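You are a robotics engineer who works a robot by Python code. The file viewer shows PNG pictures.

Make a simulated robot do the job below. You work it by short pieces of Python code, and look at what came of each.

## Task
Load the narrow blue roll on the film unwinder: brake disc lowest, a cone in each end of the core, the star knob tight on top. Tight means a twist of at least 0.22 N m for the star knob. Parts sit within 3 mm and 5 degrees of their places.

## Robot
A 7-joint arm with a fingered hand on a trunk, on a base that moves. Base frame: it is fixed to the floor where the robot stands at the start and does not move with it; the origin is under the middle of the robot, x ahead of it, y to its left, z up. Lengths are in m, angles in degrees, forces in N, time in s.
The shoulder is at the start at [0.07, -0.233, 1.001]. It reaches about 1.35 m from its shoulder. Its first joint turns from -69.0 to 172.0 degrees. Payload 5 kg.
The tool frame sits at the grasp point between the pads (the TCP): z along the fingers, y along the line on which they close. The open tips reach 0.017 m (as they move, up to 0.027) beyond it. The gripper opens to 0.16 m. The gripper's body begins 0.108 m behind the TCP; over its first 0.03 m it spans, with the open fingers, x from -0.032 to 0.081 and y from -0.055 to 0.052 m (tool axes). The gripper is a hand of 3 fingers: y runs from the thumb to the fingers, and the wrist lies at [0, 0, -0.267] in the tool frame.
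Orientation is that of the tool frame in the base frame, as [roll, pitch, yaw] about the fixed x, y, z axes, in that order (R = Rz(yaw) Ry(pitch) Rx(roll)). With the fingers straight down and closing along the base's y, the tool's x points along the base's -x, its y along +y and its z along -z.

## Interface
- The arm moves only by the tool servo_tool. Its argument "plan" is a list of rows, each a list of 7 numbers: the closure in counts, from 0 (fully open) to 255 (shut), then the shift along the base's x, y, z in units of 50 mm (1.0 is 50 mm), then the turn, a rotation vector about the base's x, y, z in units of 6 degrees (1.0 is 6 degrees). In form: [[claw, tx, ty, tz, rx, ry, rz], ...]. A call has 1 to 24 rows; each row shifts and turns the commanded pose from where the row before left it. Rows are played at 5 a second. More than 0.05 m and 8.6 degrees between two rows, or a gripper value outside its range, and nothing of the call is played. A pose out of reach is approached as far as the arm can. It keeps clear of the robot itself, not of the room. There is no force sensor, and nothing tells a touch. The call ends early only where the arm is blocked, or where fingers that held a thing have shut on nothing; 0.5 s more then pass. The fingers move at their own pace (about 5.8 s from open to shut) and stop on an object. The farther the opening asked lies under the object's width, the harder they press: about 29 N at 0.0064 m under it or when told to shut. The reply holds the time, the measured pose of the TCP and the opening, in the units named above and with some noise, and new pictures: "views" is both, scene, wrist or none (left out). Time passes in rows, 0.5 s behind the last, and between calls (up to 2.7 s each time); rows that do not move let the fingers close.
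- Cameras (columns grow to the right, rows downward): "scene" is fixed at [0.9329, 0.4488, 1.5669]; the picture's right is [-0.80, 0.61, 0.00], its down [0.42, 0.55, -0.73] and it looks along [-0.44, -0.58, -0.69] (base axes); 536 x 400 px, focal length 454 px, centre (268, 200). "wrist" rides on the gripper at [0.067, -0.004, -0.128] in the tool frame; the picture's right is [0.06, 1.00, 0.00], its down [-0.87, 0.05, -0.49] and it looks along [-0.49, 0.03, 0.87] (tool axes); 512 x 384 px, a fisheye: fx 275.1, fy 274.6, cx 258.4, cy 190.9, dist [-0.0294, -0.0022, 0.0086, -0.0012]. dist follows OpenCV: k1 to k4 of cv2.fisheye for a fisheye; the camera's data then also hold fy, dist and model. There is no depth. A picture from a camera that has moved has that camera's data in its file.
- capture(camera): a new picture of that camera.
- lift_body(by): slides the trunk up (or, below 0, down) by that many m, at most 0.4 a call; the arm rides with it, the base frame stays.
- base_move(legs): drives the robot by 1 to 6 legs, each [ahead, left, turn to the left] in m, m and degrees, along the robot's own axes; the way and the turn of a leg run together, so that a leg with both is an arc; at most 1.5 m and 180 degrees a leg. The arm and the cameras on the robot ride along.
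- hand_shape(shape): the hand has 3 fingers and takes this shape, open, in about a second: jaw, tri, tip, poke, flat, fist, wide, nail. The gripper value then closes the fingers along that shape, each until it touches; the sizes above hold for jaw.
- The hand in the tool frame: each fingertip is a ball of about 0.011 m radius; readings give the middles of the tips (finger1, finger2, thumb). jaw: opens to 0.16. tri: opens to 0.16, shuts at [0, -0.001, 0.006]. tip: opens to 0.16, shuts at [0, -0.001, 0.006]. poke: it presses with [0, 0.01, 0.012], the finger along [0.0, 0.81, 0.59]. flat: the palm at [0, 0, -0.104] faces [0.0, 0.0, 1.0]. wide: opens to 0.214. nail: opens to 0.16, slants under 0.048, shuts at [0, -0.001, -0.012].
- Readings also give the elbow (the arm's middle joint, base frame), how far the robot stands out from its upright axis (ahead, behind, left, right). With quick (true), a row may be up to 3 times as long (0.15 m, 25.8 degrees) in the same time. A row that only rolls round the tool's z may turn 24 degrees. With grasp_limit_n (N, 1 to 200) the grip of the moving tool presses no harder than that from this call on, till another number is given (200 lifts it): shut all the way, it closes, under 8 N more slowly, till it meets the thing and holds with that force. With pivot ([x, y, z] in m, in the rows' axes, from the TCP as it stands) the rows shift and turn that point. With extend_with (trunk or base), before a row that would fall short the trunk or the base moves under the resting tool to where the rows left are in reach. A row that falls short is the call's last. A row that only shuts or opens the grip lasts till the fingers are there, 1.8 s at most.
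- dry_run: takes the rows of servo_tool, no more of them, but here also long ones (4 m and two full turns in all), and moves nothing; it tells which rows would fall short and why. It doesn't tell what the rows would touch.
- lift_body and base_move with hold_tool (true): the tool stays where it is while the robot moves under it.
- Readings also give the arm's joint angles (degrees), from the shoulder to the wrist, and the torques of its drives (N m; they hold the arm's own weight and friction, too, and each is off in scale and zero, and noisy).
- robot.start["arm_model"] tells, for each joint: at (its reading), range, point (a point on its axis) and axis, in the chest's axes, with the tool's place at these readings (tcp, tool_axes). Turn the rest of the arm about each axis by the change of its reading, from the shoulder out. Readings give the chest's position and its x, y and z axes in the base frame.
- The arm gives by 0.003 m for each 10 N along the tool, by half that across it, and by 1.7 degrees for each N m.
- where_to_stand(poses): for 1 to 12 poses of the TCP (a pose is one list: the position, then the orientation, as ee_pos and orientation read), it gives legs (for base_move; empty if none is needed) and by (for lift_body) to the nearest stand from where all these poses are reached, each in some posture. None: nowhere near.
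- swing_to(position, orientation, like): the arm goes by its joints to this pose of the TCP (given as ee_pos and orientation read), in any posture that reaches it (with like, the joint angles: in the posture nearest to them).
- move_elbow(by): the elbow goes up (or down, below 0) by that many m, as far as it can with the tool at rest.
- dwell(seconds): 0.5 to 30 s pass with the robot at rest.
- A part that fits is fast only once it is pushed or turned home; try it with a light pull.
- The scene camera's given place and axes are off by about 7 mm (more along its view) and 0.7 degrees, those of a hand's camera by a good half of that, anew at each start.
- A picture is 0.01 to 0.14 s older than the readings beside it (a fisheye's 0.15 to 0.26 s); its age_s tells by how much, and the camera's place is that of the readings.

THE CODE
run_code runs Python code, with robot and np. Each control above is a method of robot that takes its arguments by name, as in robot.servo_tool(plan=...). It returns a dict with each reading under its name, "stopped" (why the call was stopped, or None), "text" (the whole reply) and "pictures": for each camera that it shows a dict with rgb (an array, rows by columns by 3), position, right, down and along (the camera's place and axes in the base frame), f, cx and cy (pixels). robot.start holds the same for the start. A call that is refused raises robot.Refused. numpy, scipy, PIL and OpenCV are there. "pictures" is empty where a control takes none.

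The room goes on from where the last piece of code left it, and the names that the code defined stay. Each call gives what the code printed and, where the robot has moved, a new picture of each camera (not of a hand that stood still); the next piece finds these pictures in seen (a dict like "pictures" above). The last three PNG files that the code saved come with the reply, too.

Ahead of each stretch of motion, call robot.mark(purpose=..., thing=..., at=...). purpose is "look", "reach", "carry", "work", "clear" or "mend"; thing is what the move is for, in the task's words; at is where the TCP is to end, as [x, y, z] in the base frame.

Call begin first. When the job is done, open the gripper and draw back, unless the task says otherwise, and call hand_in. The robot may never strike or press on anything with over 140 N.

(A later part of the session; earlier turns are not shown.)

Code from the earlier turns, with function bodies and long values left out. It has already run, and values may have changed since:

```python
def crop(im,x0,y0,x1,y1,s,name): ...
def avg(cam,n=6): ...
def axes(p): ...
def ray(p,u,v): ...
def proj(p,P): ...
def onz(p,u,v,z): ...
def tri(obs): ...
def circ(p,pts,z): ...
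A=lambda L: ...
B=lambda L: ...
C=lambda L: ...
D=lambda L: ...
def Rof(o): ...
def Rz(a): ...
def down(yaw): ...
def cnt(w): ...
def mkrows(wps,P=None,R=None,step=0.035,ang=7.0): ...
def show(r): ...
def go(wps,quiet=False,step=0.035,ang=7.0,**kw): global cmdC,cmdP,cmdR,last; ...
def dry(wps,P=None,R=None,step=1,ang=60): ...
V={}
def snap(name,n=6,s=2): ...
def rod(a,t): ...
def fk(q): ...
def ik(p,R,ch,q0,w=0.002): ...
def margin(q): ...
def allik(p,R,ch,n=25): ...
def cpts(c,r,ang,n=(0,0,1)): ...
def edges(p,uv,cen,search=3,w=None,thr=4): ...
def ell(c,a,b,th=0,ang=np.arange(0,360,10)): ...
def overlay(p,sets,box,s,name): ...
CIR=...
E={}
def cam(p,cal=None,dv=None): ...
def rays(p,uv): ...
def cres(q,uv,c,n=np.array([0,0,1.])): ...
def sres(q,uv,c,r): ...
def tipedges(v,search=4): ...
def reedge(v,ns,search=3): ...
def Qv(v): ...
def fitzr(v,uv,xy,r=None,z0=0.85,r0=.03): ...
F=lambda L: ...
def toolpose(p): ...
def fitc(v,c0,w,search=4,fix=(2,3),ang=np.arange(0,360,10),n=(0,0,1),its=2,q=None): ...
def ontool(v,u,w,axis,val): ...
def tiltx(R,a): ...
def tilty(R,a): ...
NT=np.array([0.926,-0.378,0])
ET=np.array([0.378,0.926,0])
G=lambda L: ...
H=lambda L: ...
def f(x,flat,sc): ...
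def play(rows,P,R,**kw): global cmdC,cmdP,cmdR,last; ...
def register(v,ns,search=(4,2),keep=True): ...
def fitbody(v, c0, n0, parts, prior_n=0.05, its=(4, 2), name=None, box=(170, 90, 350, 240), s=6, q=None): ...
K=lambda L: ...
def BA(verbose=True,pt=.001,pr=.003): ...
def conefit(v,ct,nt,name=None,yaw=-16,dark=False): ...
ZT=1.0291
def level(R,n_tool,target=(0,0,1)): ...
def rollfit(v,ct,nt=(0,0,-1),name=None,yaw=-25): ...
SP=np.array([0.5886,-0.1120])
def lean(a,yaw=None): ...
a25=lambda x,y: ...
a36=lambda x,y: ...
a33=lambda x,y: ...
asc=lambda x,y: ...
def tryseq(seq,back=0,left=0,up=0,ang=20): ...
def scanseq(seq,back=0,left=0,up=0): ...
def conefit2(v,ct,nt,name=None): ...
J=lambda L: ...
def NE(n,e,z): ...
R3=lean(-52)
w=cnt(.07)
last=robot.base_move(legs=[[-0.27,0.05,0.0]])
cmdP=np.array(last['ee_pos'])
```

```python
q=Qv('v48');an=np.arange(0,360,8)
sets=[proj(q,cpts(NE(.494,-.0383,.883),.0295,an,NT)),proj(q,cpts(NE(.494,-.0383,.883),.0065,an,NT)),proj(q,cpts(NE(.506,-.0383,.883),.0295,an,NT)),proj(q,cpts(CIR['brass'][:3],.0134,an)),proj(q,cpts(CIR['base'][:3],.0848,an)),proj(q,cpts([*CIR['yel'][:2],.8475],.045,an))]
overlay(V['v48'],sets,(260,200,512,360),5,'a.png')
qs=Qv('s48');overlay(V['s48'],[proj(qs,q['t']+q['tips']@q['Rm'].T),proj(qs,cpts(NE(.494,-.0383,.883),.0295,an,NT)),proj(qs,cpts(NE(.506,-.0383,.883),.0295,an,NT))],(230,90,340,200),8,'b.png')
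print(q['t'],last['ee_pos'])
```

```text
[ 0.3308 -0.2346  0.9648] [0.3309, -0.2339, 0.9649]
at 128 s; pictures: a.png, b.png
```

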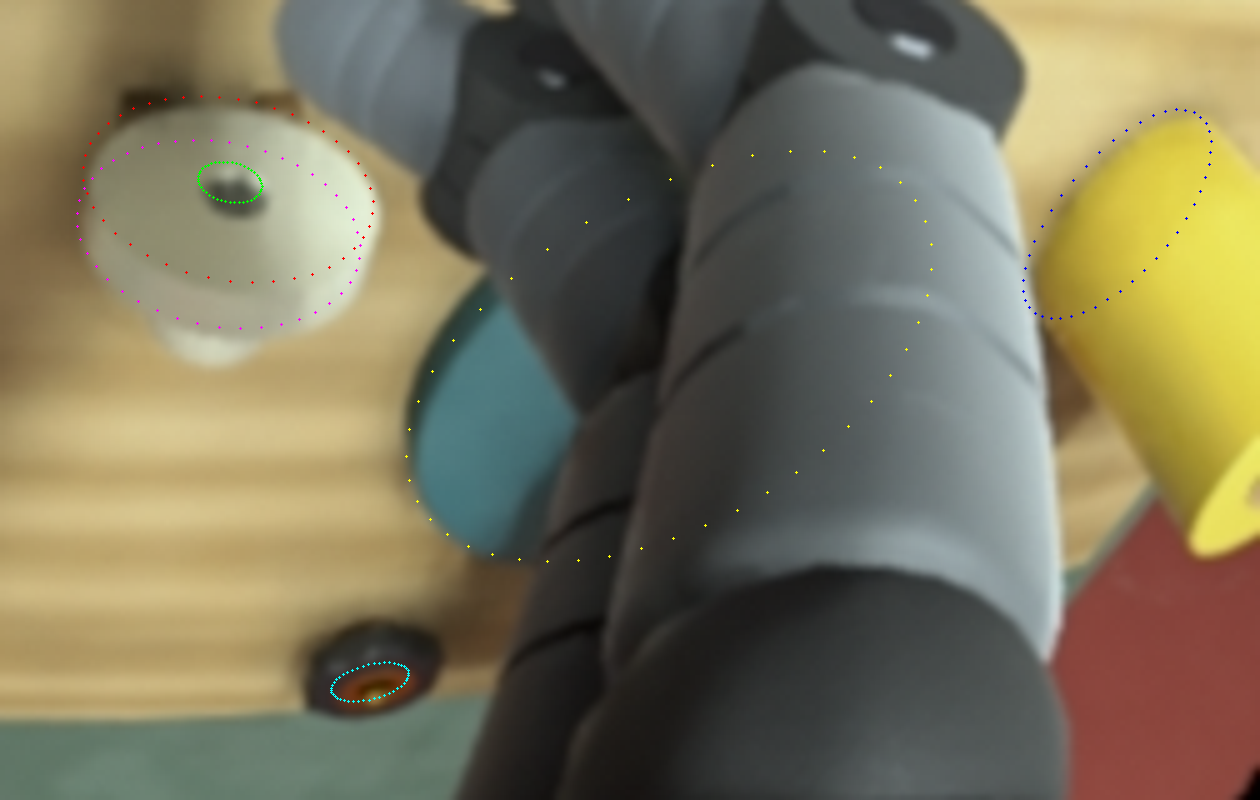

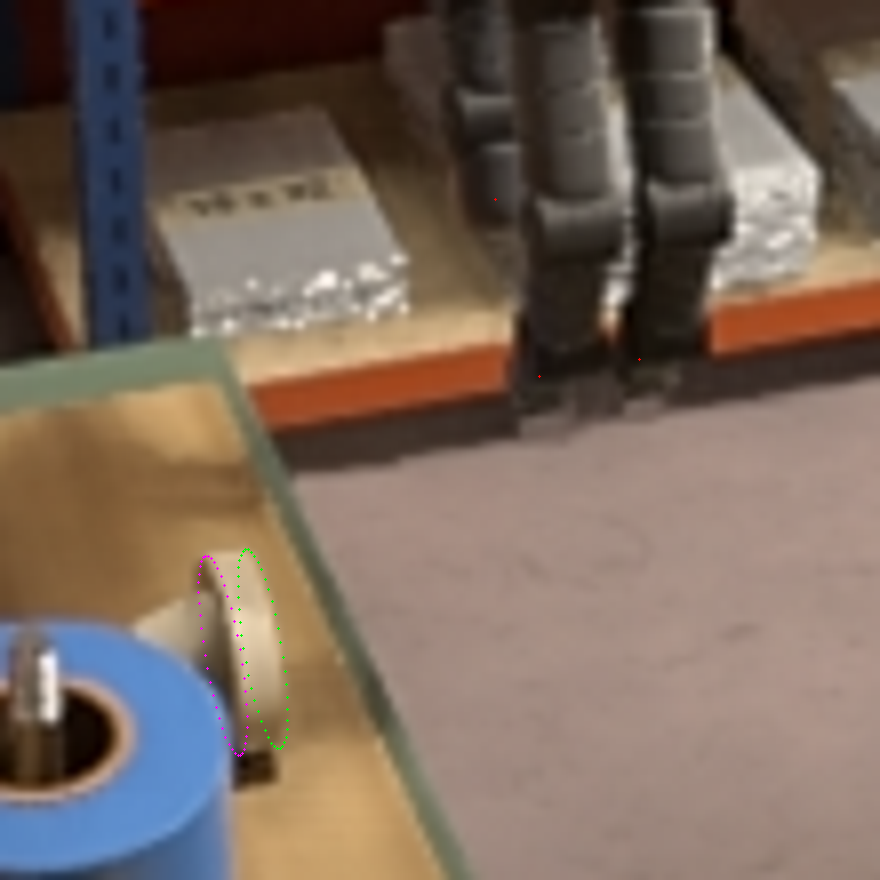

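```python
robot.mark(purpose='work',thing='upper cone',at=[float(x) for x in NE(.48,-.0815,.892)])
wp=[(NE(.452,-.082,.897),R3,w),(NE(.465,-.0815,.892),R3,w,0.007),(NE(.480,-.0815,.892),R3,w,0.003)]
dry(wp,ang=8);go(wp+[wp[-1]],ang=7.5)
p=snap('v49',3);V['s49']=avg('scene',3);crop(V['s49']['rgb'],225,135,305,215,10,'b.png')
```

```text
14 every row is in reach
fingertips at the last pose, as now bent (base frame): [[0.427, -0.215, 0.876], [0.444, -0.222, 0.899], [0.4, -0.303, 0.889]]
stopped None
clock 131.1
ee_pos [0.4147, -0.2577, 0.8911]
orientation [-179.9, 51.5, 158.0]
grip_width 0.0691
fingertips [[0.0151, 0.0449, 0.0058], [-0.0147, 0.0445, 0.0068], [0.0001, -0.0462, 0.0055]]
joint angles [115.5, 24.0, -145.8, 137.8, -81.7, -54.0, 142.3]
joint torques [41.97, -1.01, 12.75, -0.73, -1.38, -0.68, 0.3]
elbow [0.2893, -0.3904, 1.4447]
chest position [-0.2609, 0.0463, 1.2507]
rows 15 err mm [ 1.1759 -0.8835 -0.9   ] deg [0.1308 0.4865 0.1271]
at 131 s; pictures: scene, wrist, w.png, b.png
```

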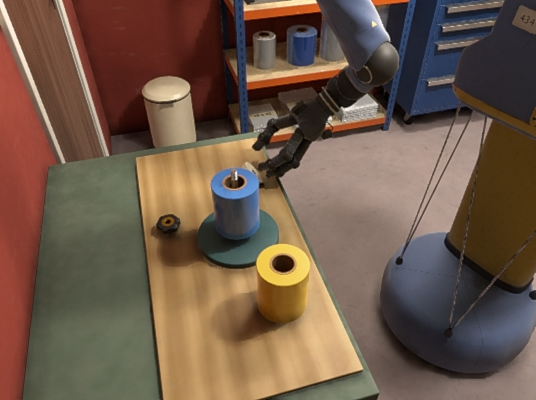

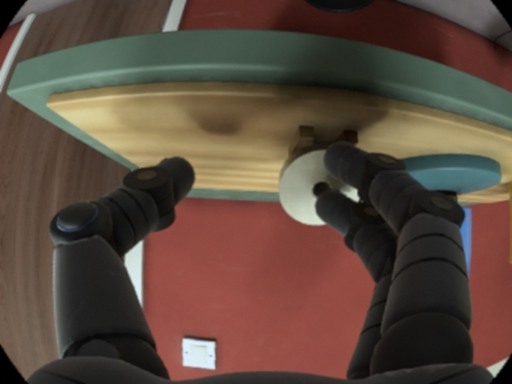

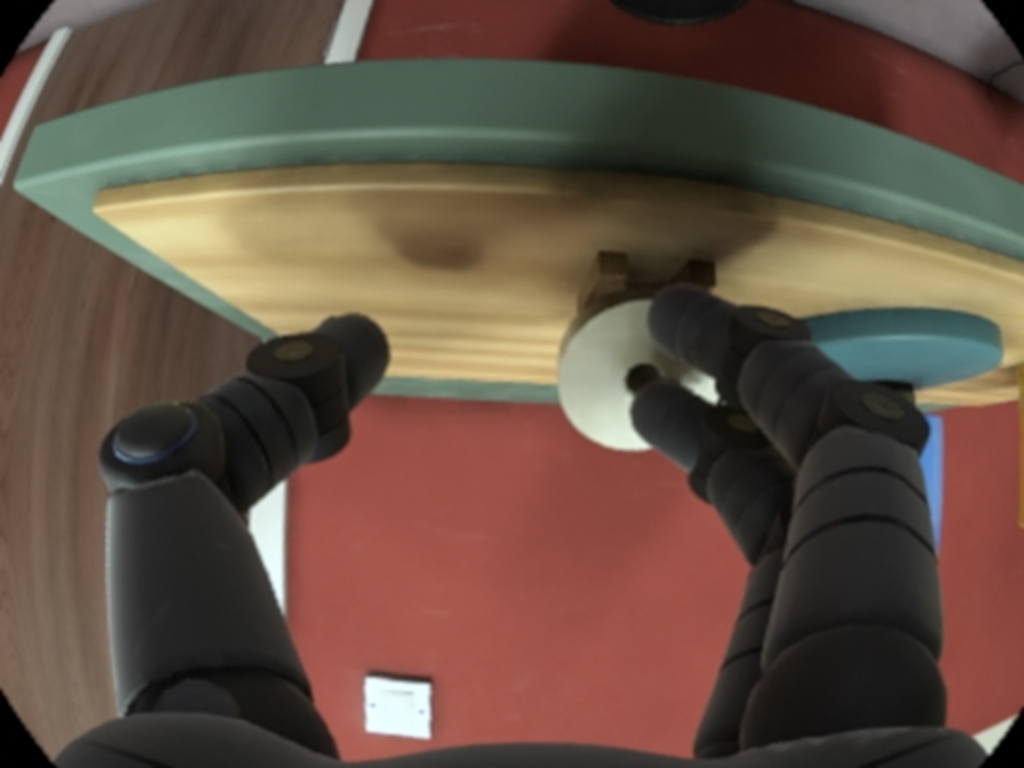

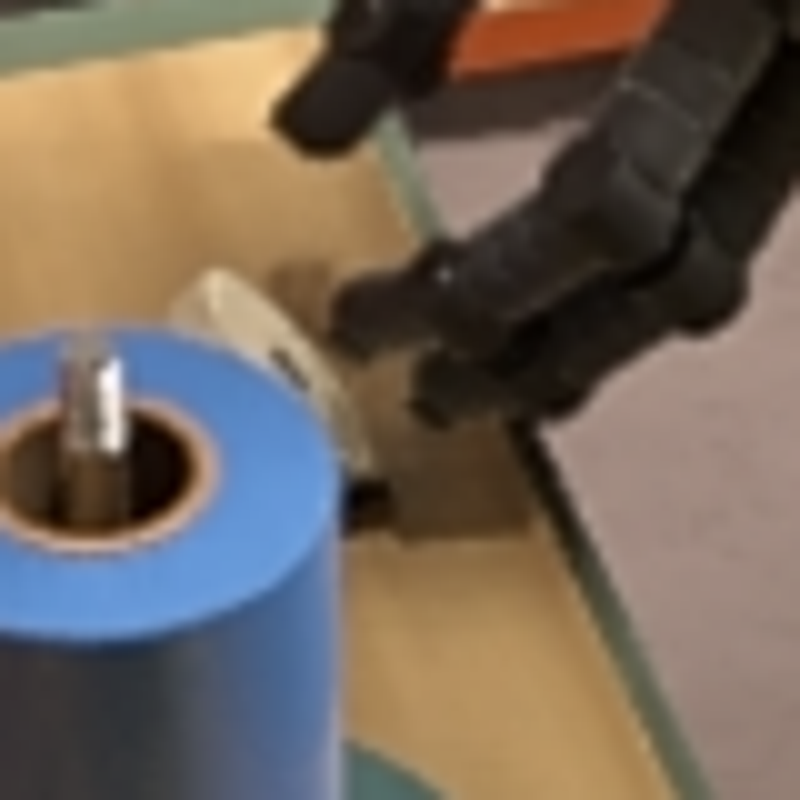

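```python
G2=NE(.5125,-.038,.8865)
robot.mark(purpose='reach',thing='upper cone',at=[float(x) for x in G2])
P1=G2-R3.apply([0,0,.02])
go([(P1,R3,w,0.012),(P1,R3,w)])
p=snap('v50',3);crop(p['rgb'],190,100,340,240,7,'a.png')
```

```text
stopped None
clock 132.5
ee_pos [0.4456, -0.2234, 0.8987]
orientation [-179.9, 51.8, 158.0]
grip_width 0.0691
fingertips [[0.0151, 0.0449, 0.0058], [-0.0147, 0.0445, 0.0068], [0.0001, -0.0462, 0.0055]]
joint angles [117.3, 19.2, -145.5, 134.3, -77.2, -49.6, 140.2]
joint torques [44.26, 0.48, 13.02, -2.37, -1.62, -0.77, 0.48]
elbow [0.2966, -0.3459, 1.4715]
chest position [-0.2608, 0.0466, 1.251]
rows 5 err mm [ 0.1459 -0.5257 -0.1132] deg [0.0181 0.2085 0.1269]
at 133 s; pictures: scene, wrist, w.png, a.png
```

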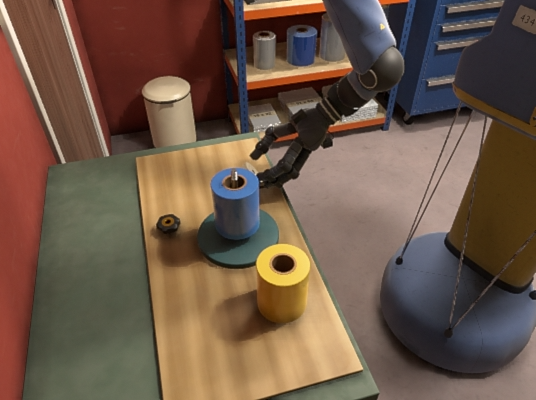

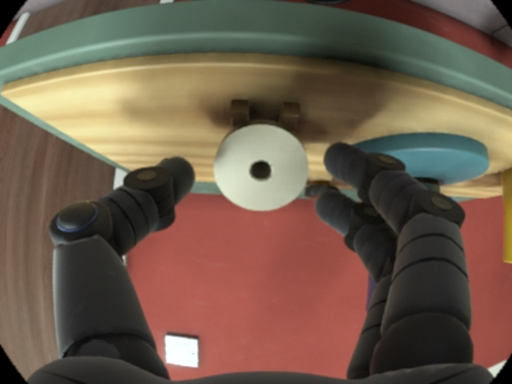

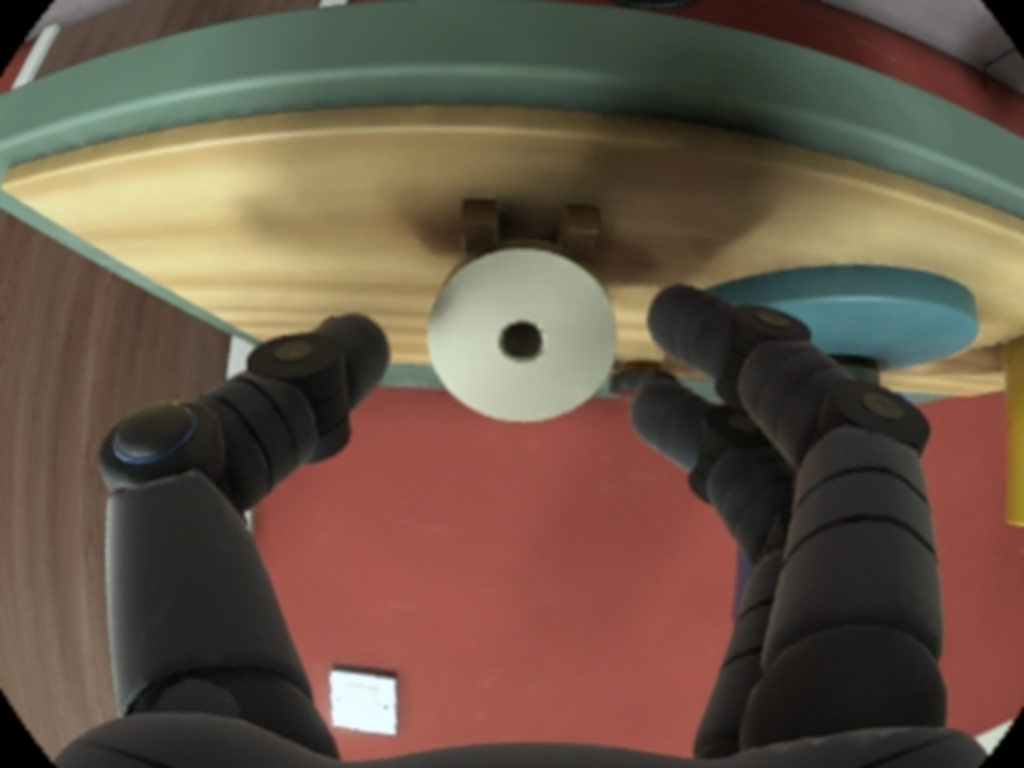

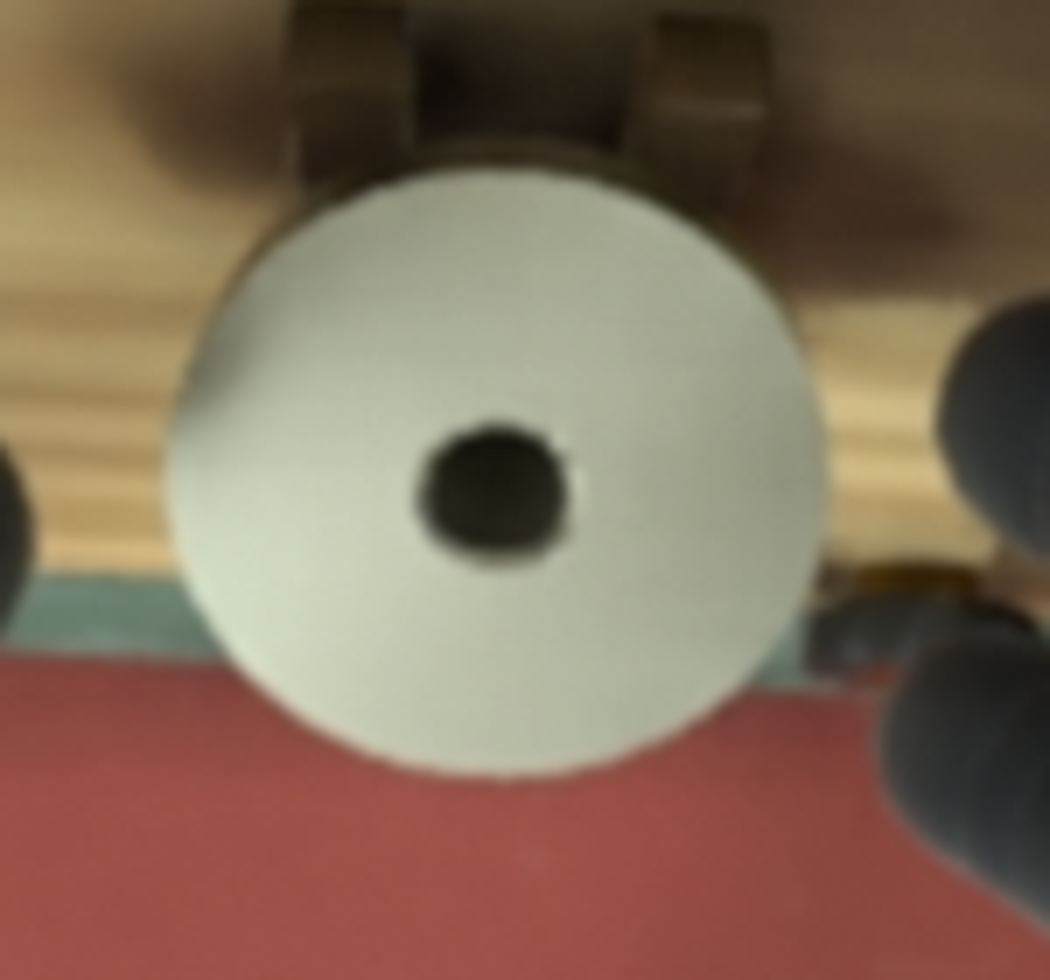

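```python
Ft=np.diag([-1.,1,-1])
def toolq(v):
    q=Qv(v);t,Rm=q['t'],q['Rm'];qq=dict(q);qq['position']=Ft@Rm.T@(q['position']-t)
    for k in('right','down','along'): qq[k]=Ft@Rm.T@q[k]
    qq['t']=np.zeros(3);qq['Rm']=Ft;return qq
def backfit(v,ct,nt,name=None,arcs=((0,360),),w=(0,-.4,-1),r=.0296):
    parts=[(0,r,np.arange(a,b,6),w) for a,b in arcs]+[(0,.0068,np.arange(0,360,20),(.6,.6,.6))]
    c,n=fitbody(v,Ft@ct,Ft@nt,parts,prior_n=.5,its=(6,3,2),name=name,box=(190,100,340,240),s=7,q=toolq(v));return Ft@c,Ft@n
b50=backfit('v50',[-0.002,0.001,0.024],[0,0,-1],'a.png')
q=Qv('v50');X=q['t']+q['Rm']@b50[0];nn=q['Rm']@b50[1];print(X@NT,X@ET,X[2],np.degrees(np.arccos(nn[2])))
for x,y in[(412,90),(648,100),(290,85),(768,108)]:
    d=rays(q,[(190+x/7,100+y/7)])[0];s_=(0.4955-q['position']@NT)/(d@NT);X=q['position']+d*s_;print(X@ET,X[2])
```

```text
c [ 0.003   0.0014 -0.0251] n [-0.0172 -0.0223  0.9996] res [(53, 0.01, 0.17), (18, -0.41, 0.49)]
 in tool [-0.003   0.0014  0.0251] [ 0.0172 -0.0223 -0.9996]
0.5188568786866732 -0.03686179394712901 0.8854558647078776 52.78237981042835
-0.04619911394977855 0.8574928142594871
-0.027081358344786356 0.8569934919063329
-0.056072566217292584 0.8575571416065007
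-0.01717305018542048 0.856795288128209
at 133 s; pictures: a.png
```

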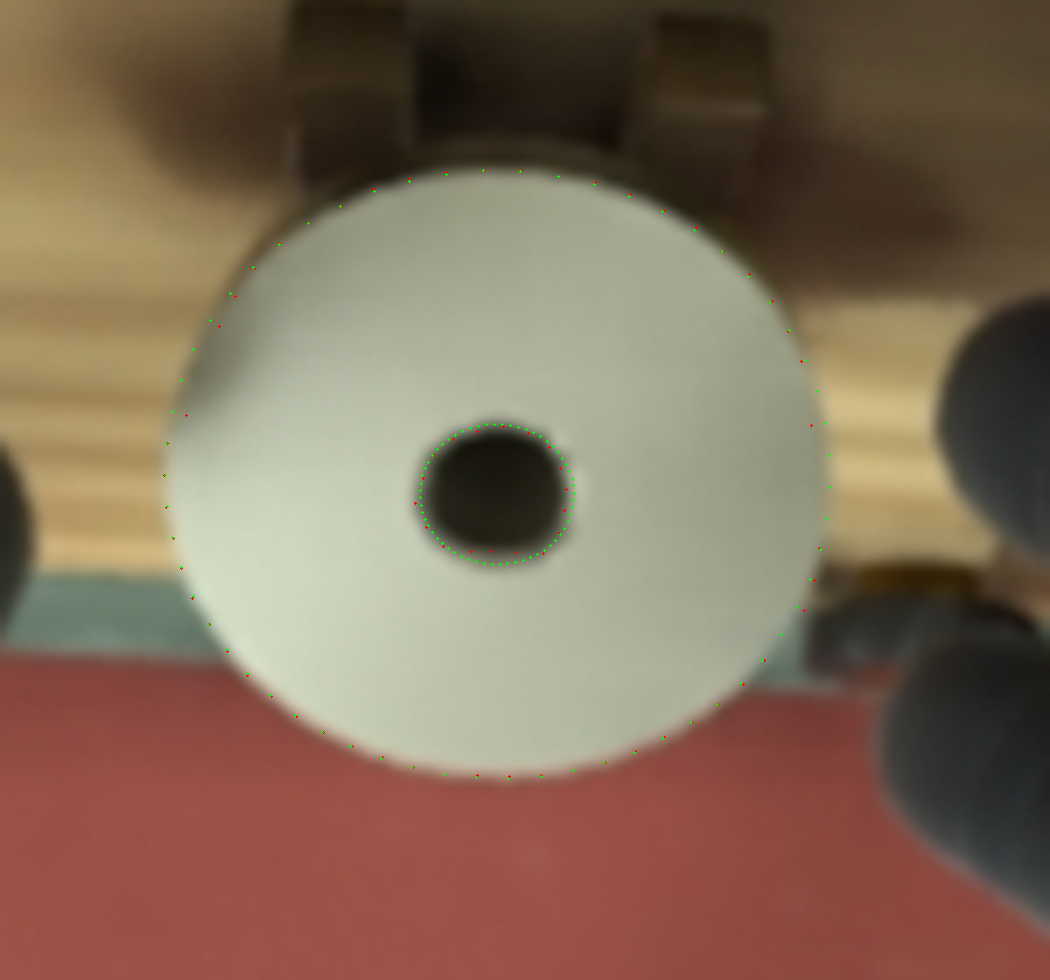

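```python
P1=cmdP+R3.apply([-0.003,0.0004,0.0235])
go([(P1,R3,cnt(.066),0.008),(P1,R3,cnt(.066))],quiet=True)
p=snap('v51',3);b51=backfit('v51',[0,0.001,0.002],b50[1],'a.png')
```

```text
rows 4 err mm [-1.26   -0.8993 -0.3092] deg [-0.0391  0.2317  0.0483]
c [ 0.0004  0.0008 -0.0025] n [-0.0013 -0.0228  0.9997] res [(56, 0.0, 0.12), (18, -0.42, 0.71)]
 in tool [-0.0004  0.0008  0.0025] [ 0.0013 -0.0228 -0.9997]
at 134 s; pictures: scene, wrist, w.png, a.png
```

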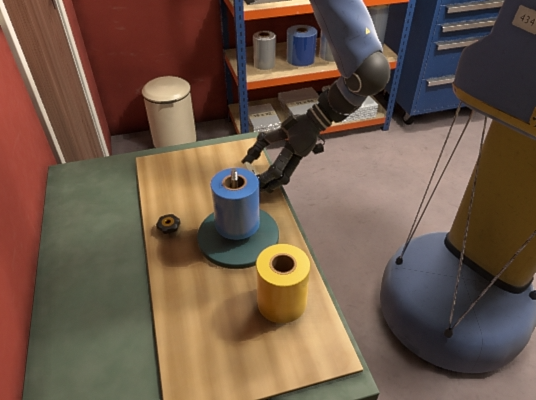

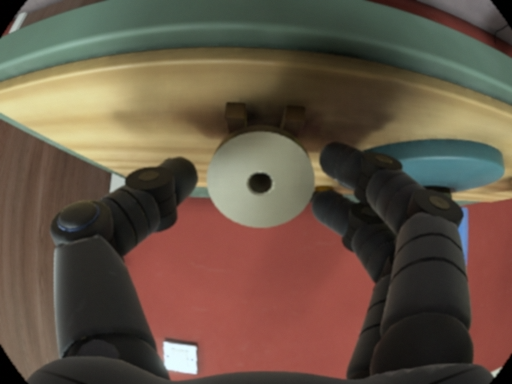

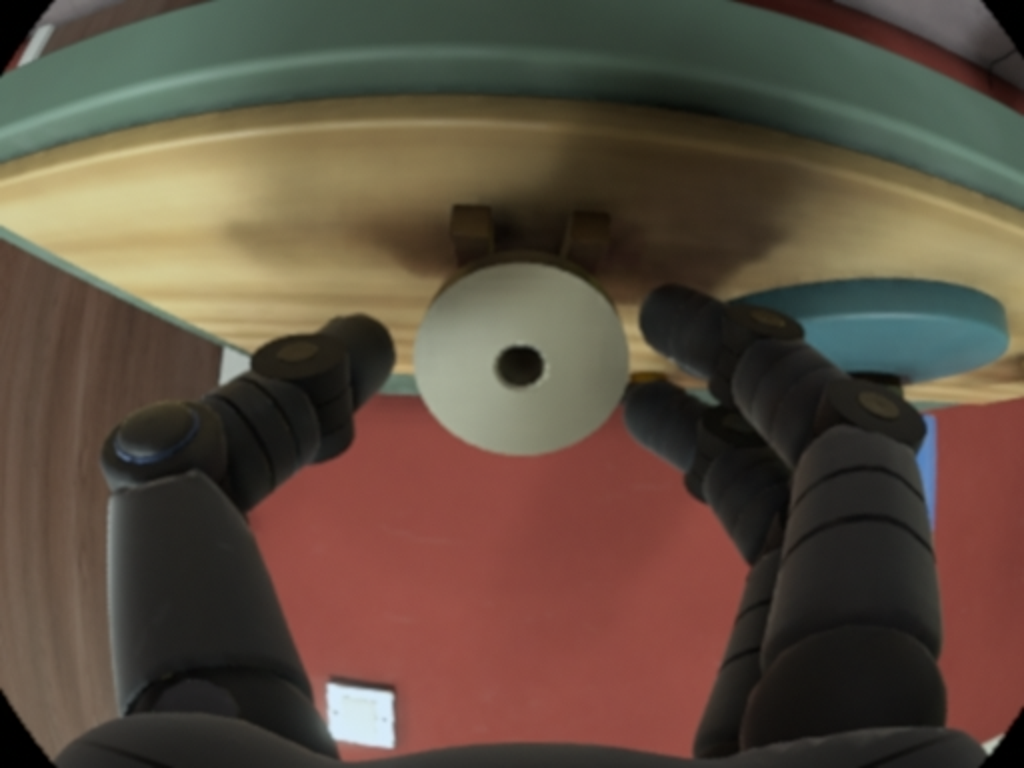

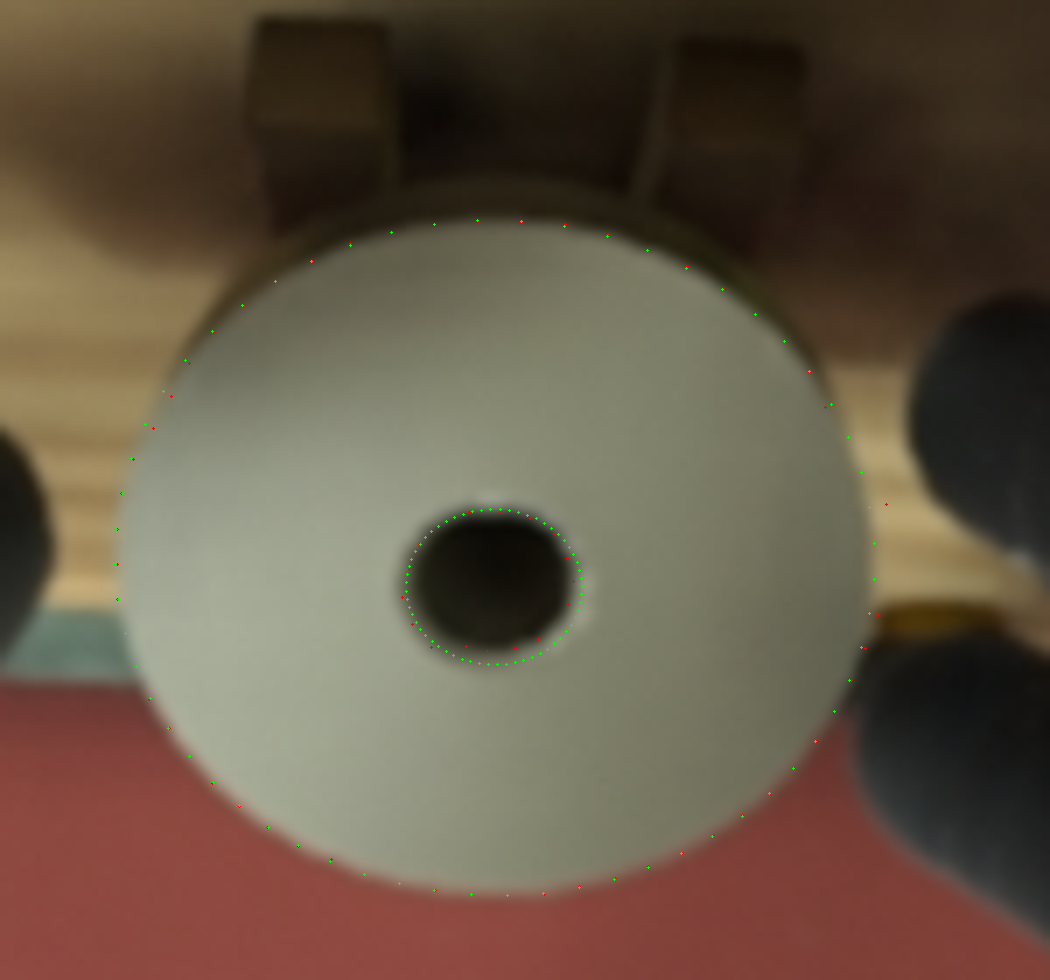

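```python
P1=cmdP+R3.apply([0,0,0.0015])
go([(P1,R3,255)]*4,grasp_limit_n=15)
robot.mark(purpose='carry',thing='upper cone',at=[0.59,-0.112,1.02])
go([(P1+NE(-.004,0,.02),R3,255,0.007),(NE(.512,-.04,.97),lean(-28),255,0.02),(NE(.512,-.04,.97),lean(-28),255)])
p=snap('v52',3);b52=backfit('v52',b51[0],b51[1],'a.png',arcs=((-60,40),(135,250)));V['s52']=avg('scene',3);crop(V['s52']['rgb'],220,90,300,170,10,'b.png')
```

```text
stopped None
clock 134.8
ee_pos [0.4634, -0.2315, 0.886]
orientation [-179.8, 51.8, 157.8]
grip_width 0.0512
fingertips [[0.0154, 0.0363, 0.0066], [-0.0149, 0.0362, 0.0063], [-0.0002, -0.0361, 0.0037]]
joint angles [116.2, 21.8, -145.4, 131.4, -74.1, -50.9, 134.1]
joint torques [44.95, -0.31, 12.47, -2.21, -1.46, -0.8, 0.3]
elbow [0.2936, -0.3715, 1.4578]
chest position [-0.2606, 0.0464, 1.251]
rows 4 err mm [-2.1544 -0.8526  0.2143] deg [-0.0387  0.2318 -0.1517]
stopped None
clock 136.9
ee_pos [0.4585, -0.2308, 0.9708]
orientation [-179.8, 27.9, 158.0]
grip_width 0.0493
fingertips [[0.0154, 0.0363, 0.0066], [-0.0144, 0.0354, 0.006], [0.0001, -0.0356, 0.0057]]
joint angles [124.0, 40.7, -128.6, 127.2, -69.8, -16.1, 103.0]
joint torques [41.0, -6.15, 18.12, -6.67, -0.06, -0.81, 0.26]
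elbow [0.1886, -0.5253, 1.4842]
chest position [-0.2612, 0.0452, 1.2508]
rows 8 err mm [-0.3268 -0.307   0.8   ] deg [-0.1261  0.1591  0.1119]
c [ 0.0004  0.0013 -0.0003] n [ 0.0019 -0.0292  0.9996] res [(17, 0.11, 0.12), (20, -0.1, 0.16), (18, -0.41, 0.75)]
 in tool [-0.0004  0.0013  0.0003] [-0.0019 -0.0292 -0.9996]
at 137 s; pictures: scene, wrist, w.png, a.png, b.png
```

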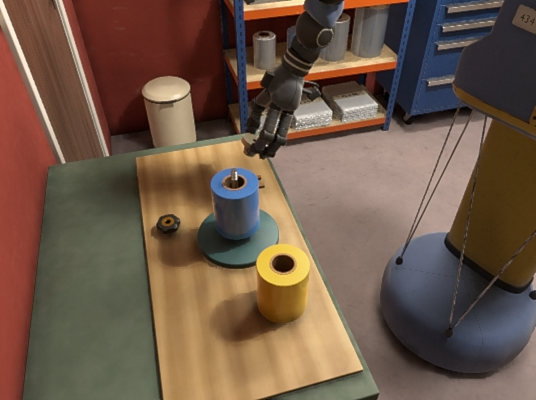

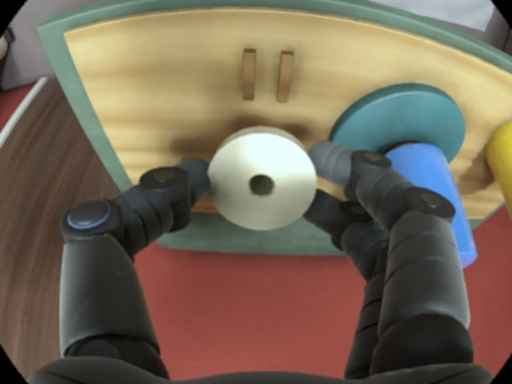

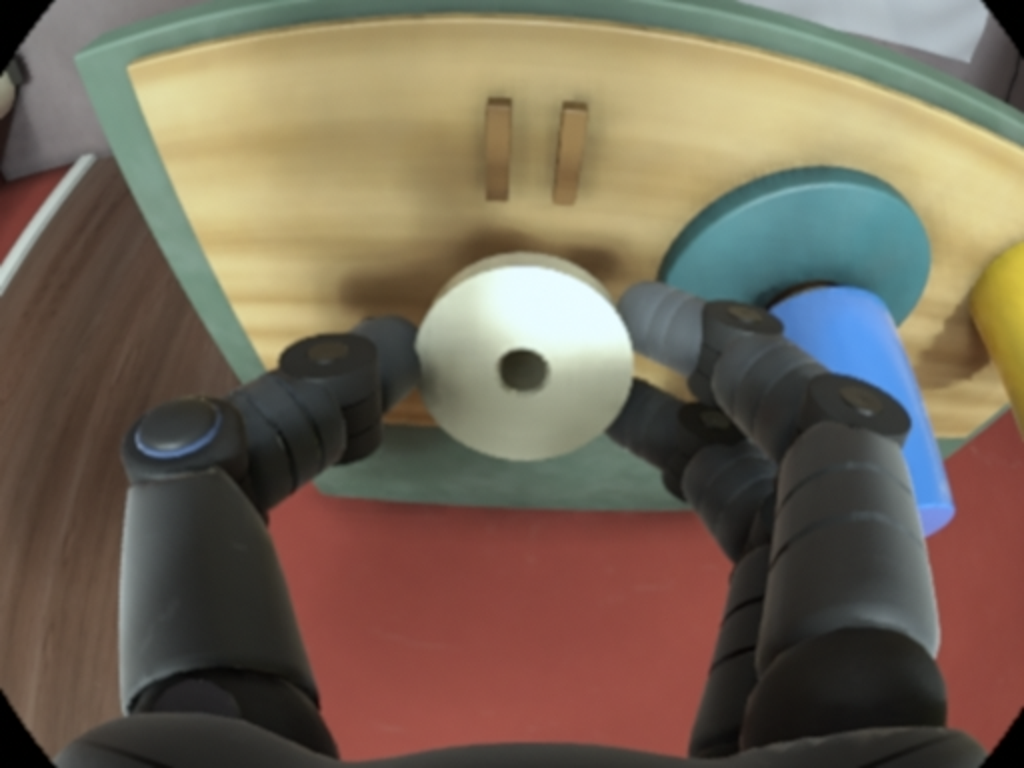

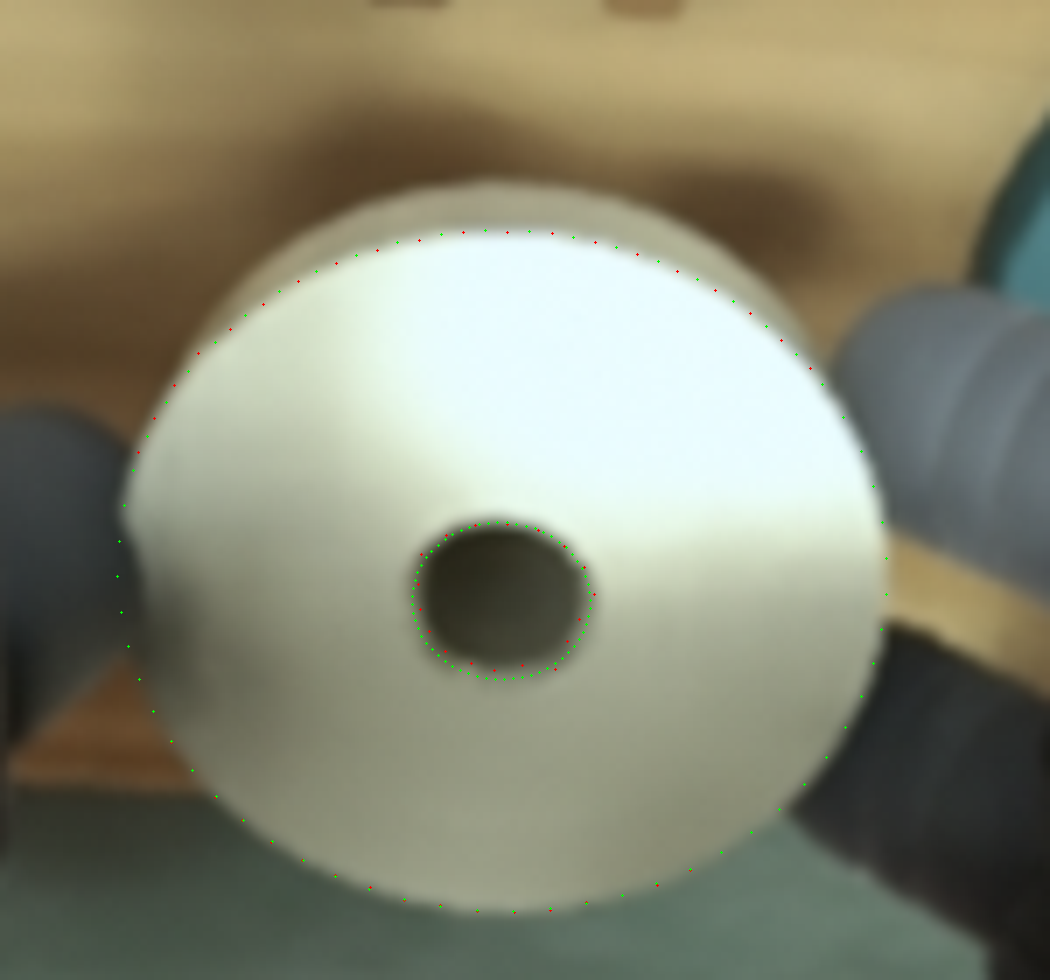

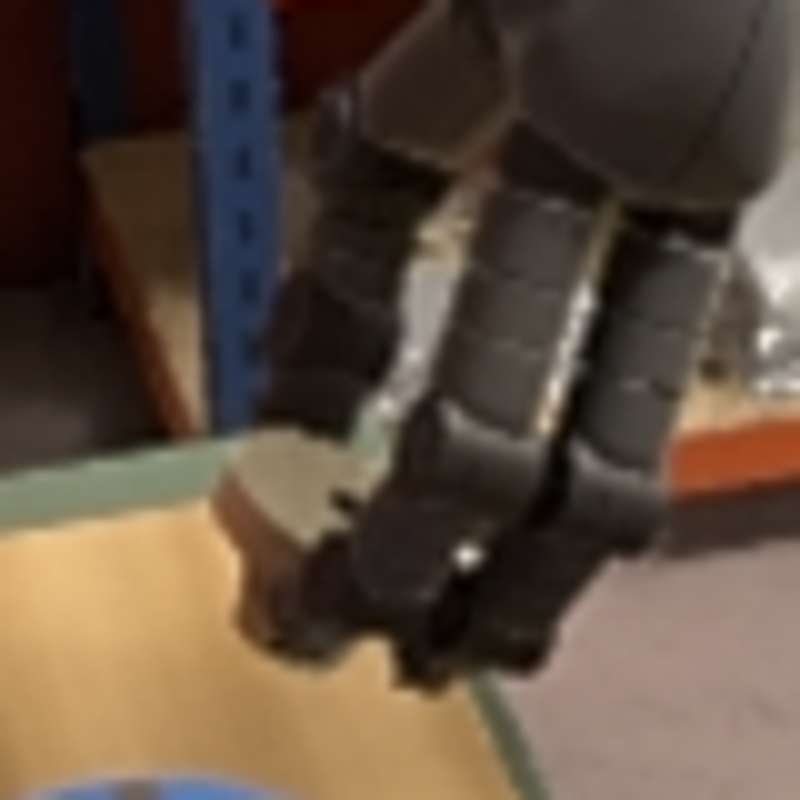

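```python
SP=np.array([0.589,-0.1121]);bt=np.array([-0.0004,0.002,0.0365]);Rc=level(down(-25),[0,-0.015,-1.]);OFF=NE(.0015,.0015,0)
Ph=np.array([*SP,ZT+0.008])-Rc.apply(bt)+OFF;print(Ph)
wp=[(NE(.53,-.01,1.07),lean(-10),255,0.027),(NE(.577,.085,1.1),Rc,255,0.027),(Ph+[0,0,.016],Rc,255,0.018),(Ph,Rc,255,0.006)]
go(wp+[wp[-1]])
p=snap('v53',3);register('v53','base b2 yel',(5,3,2))
b53=backfit('v53',b52[0],b52[1],None,arcs=((-60,40),(135,250)))
q=Qv('v53');print('tip',q['t']+q['Rm']@bt,'off',(q['t']+q['Rm']@bt)[:2]-SP)
overlay(p,[E['v53',n] for n in('base','b2','yel')]+[proj(q,cpts([*CIR['b2'][:2],.888],.045,np.arange(90,230,5))),proj(q,[NE(n_,e_,.8554) for n_ in(.4945,.544) for e_ in(-.0583,-.0483,-.0283,-.0183)])],(100,20,480,240),3,'a.png')
V['s53']=avg('scene',3);crop(V['s53']['rgb'],200,130,275,205,12,'b.png')
```

```text
[ 0.59   -0.1124  1.0736]
stopped None
clock 140.4
ee_pos [0.5894, -0.1126, 1.0742]
orientation [-179.1, 0.1, 154.9]
grip_width 0.0493
fingertips [[0.0154, 0.0363, 0.0066], [-0.0144, 0.0354, 0.006], [0.0001, -0.0356, 0.0057]]
joint angles [123.7, 23.4, -125.0, 88.2, -71.9, 30.7, 85.2]
joint torques [52.77, -0.57, 17.68, -11.33, 0.24, 0.27, 0.45]
elbow [0.2546, -0.3761, 1.5243]
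chest position [-0.2602, 0.0459, 1.2507]
rows 16 err mm [-0.579  -0.1745  0.5741] deg [-0.0791 -0.0734 -0.1   ]
v53 dv [ 0.0007  0.     -0.0014 -0.002  -0.0014 -0.0014] {'base': (24, 0.11), 'b2': (21, 0.1), 'yel': (35, 0.1)}
c [-0.0027  0.0013  0.0015] n [-0.0963 -0.0247  0.995 ] res [(17, -0.07, 0.17), (15, 0.12, 0.67), (14, -0.16, 1.05)]
 in tool [ 0.0027  0.0013 -0.0015] [ 0.0963 -0.0247 -0.995 ]
tip [ 0.5914 -0.1116  1.0358] off [0.0024 0.0005]
at 140 s; pictures: scene, wrist, w.png, a.png, b.png
```

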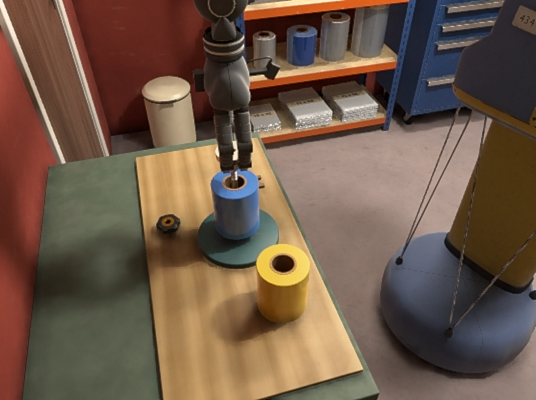

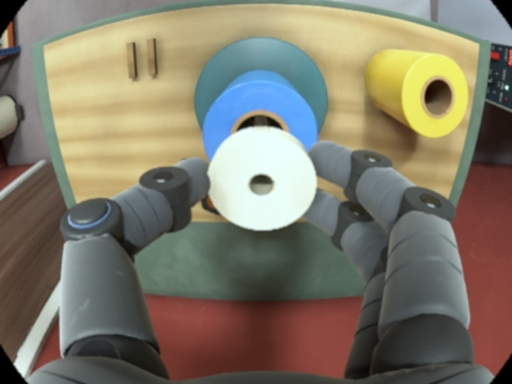

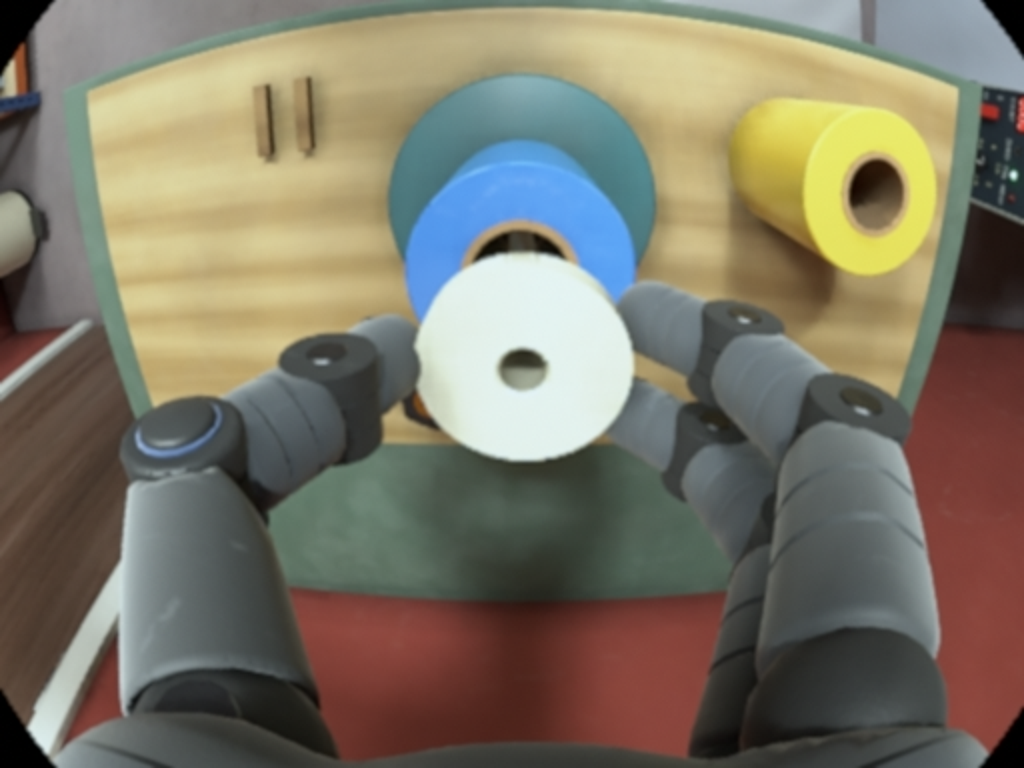

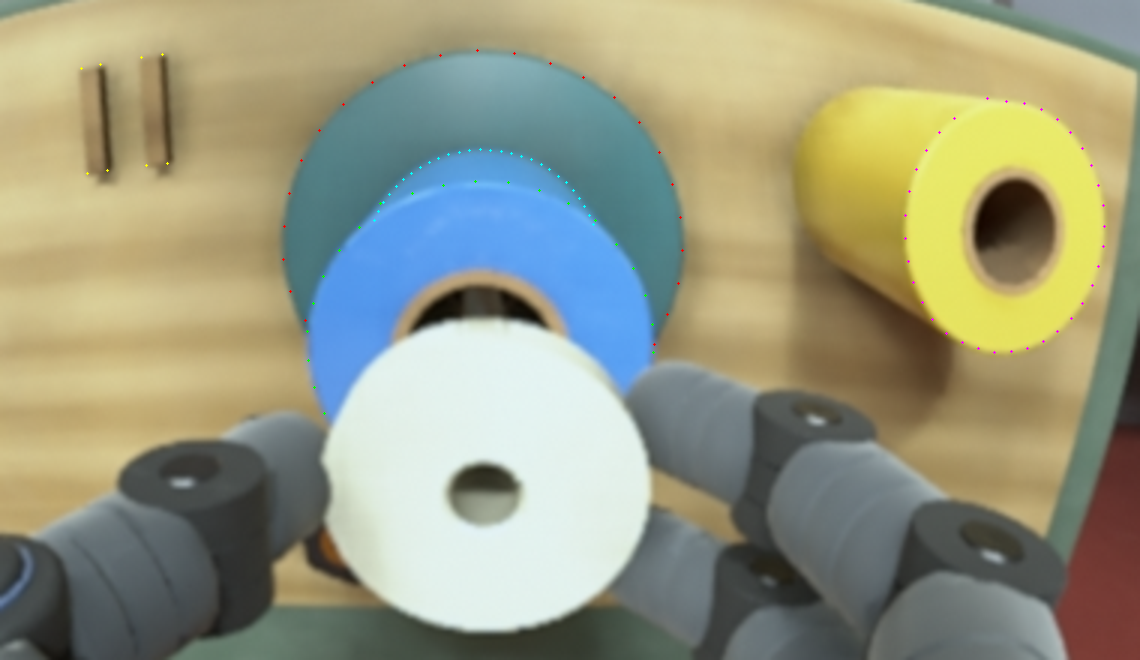

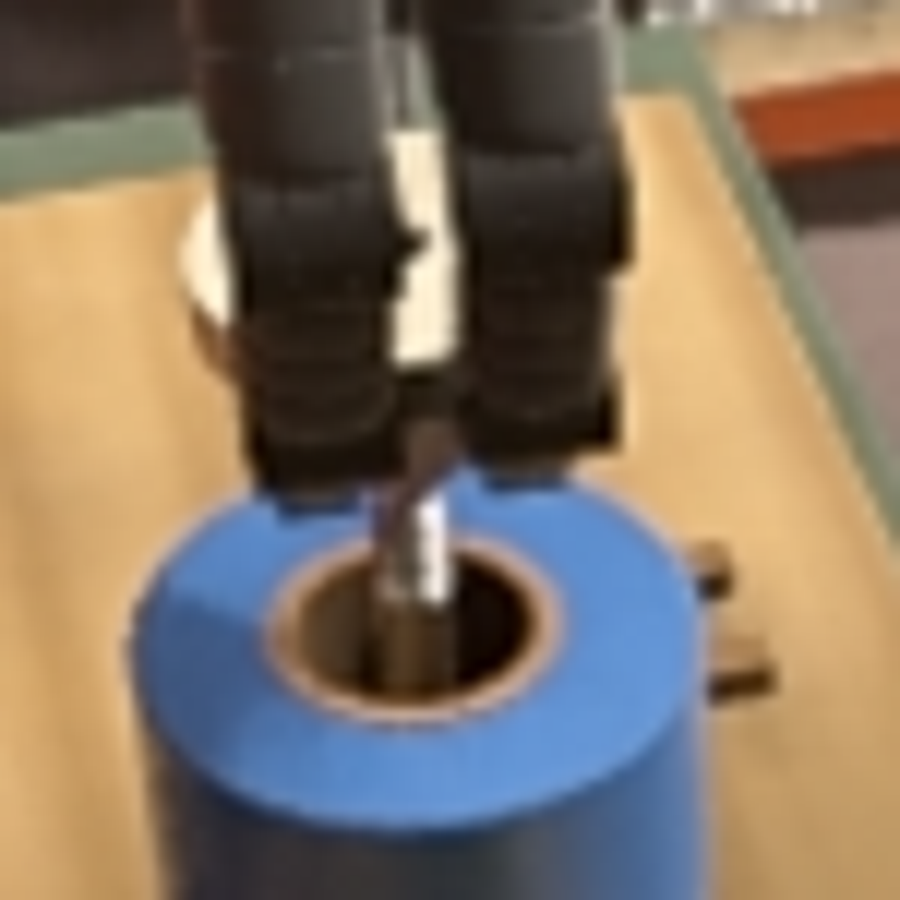

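```python
P1=cmdP+[-0.0024,-0.0003,0]
go([(P1-[0,0,.003],Rc,255,0.003),(P1-[0,0,.003],Rc,255)],quiet=True)
p=snap('v54',2);register('v54','base b2 yel',(4,2));q=Qv('v54');off=(q['t']+q['Rm']@bt)[:2]-SP;print('tip',q['t']+q['Rm']@bt,'off',off)
if np.linalg.norm(off)<0.002:
    P1[:2]-=0.6*off
    go([(P1-[0,0,.0115],Rc,255,0.003)])
    p=snap('v55',2);register('v55','base b2 yel',(4,2));q=Qv('v55');off=(q['t']+q['Rm']@bt)[:2]-SP;print('tip',q['t']+q['Rm']@bt,'off',off)
```

```text
rows 3 err mm [-1.179  -0.3745 -0.1259] deg [-0.0791 -0.0734 -0.1   ]
v54 dv [ 0.0015 -0.0004  0.0007 -0.0013 -0.0009 -0.0014] {'base': (25, 0.11), 'b2': (16, 0.18), 'yel': (32, 0.17)}
tip [ 0.5893 -0.1123  1.0344] off [ 0.0003 -0.0002]
stopped None
clock 141.9
ee_pos [0.5865, -0.1137, 1.0635]
orientation [-179.1, 0.1, 154.9]
grip_width 0.0491
fingertips [[0.0154, 0.0363, 0.0066], [-0.0144, 0.0354, 0.006], [0.0001, -0.0356, 0.0057]]
joint angles [123.0, 23.8, -124.8, 89.0, -71.4, 29.8, 85.8]
joint torques [50.65, -1.43, 18.89, -10.27, 0.38, 0.46, 0.45]
elbow [0.2572, -0.3801, 1.5175]
chest position [-0.2602, 0.0458, 1.2508]
rows 3 err mm [-0.8922 -1.0989  1.3741] deg [-0.0791 -0.0734 -0.1   ]
v55 dv [ 0.0003  0.0009  0.0018 -0.0007 -0.0008  0.0003] {'base': (25, 0.2), 'b2': (17, 0.09), 'yel': (35, 0.14)}
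tip [ 0.5883 -0.1114  1.0277] off [-0.0007  0.0007]
at 142 s; pictures: scene, wrist, w.png
```

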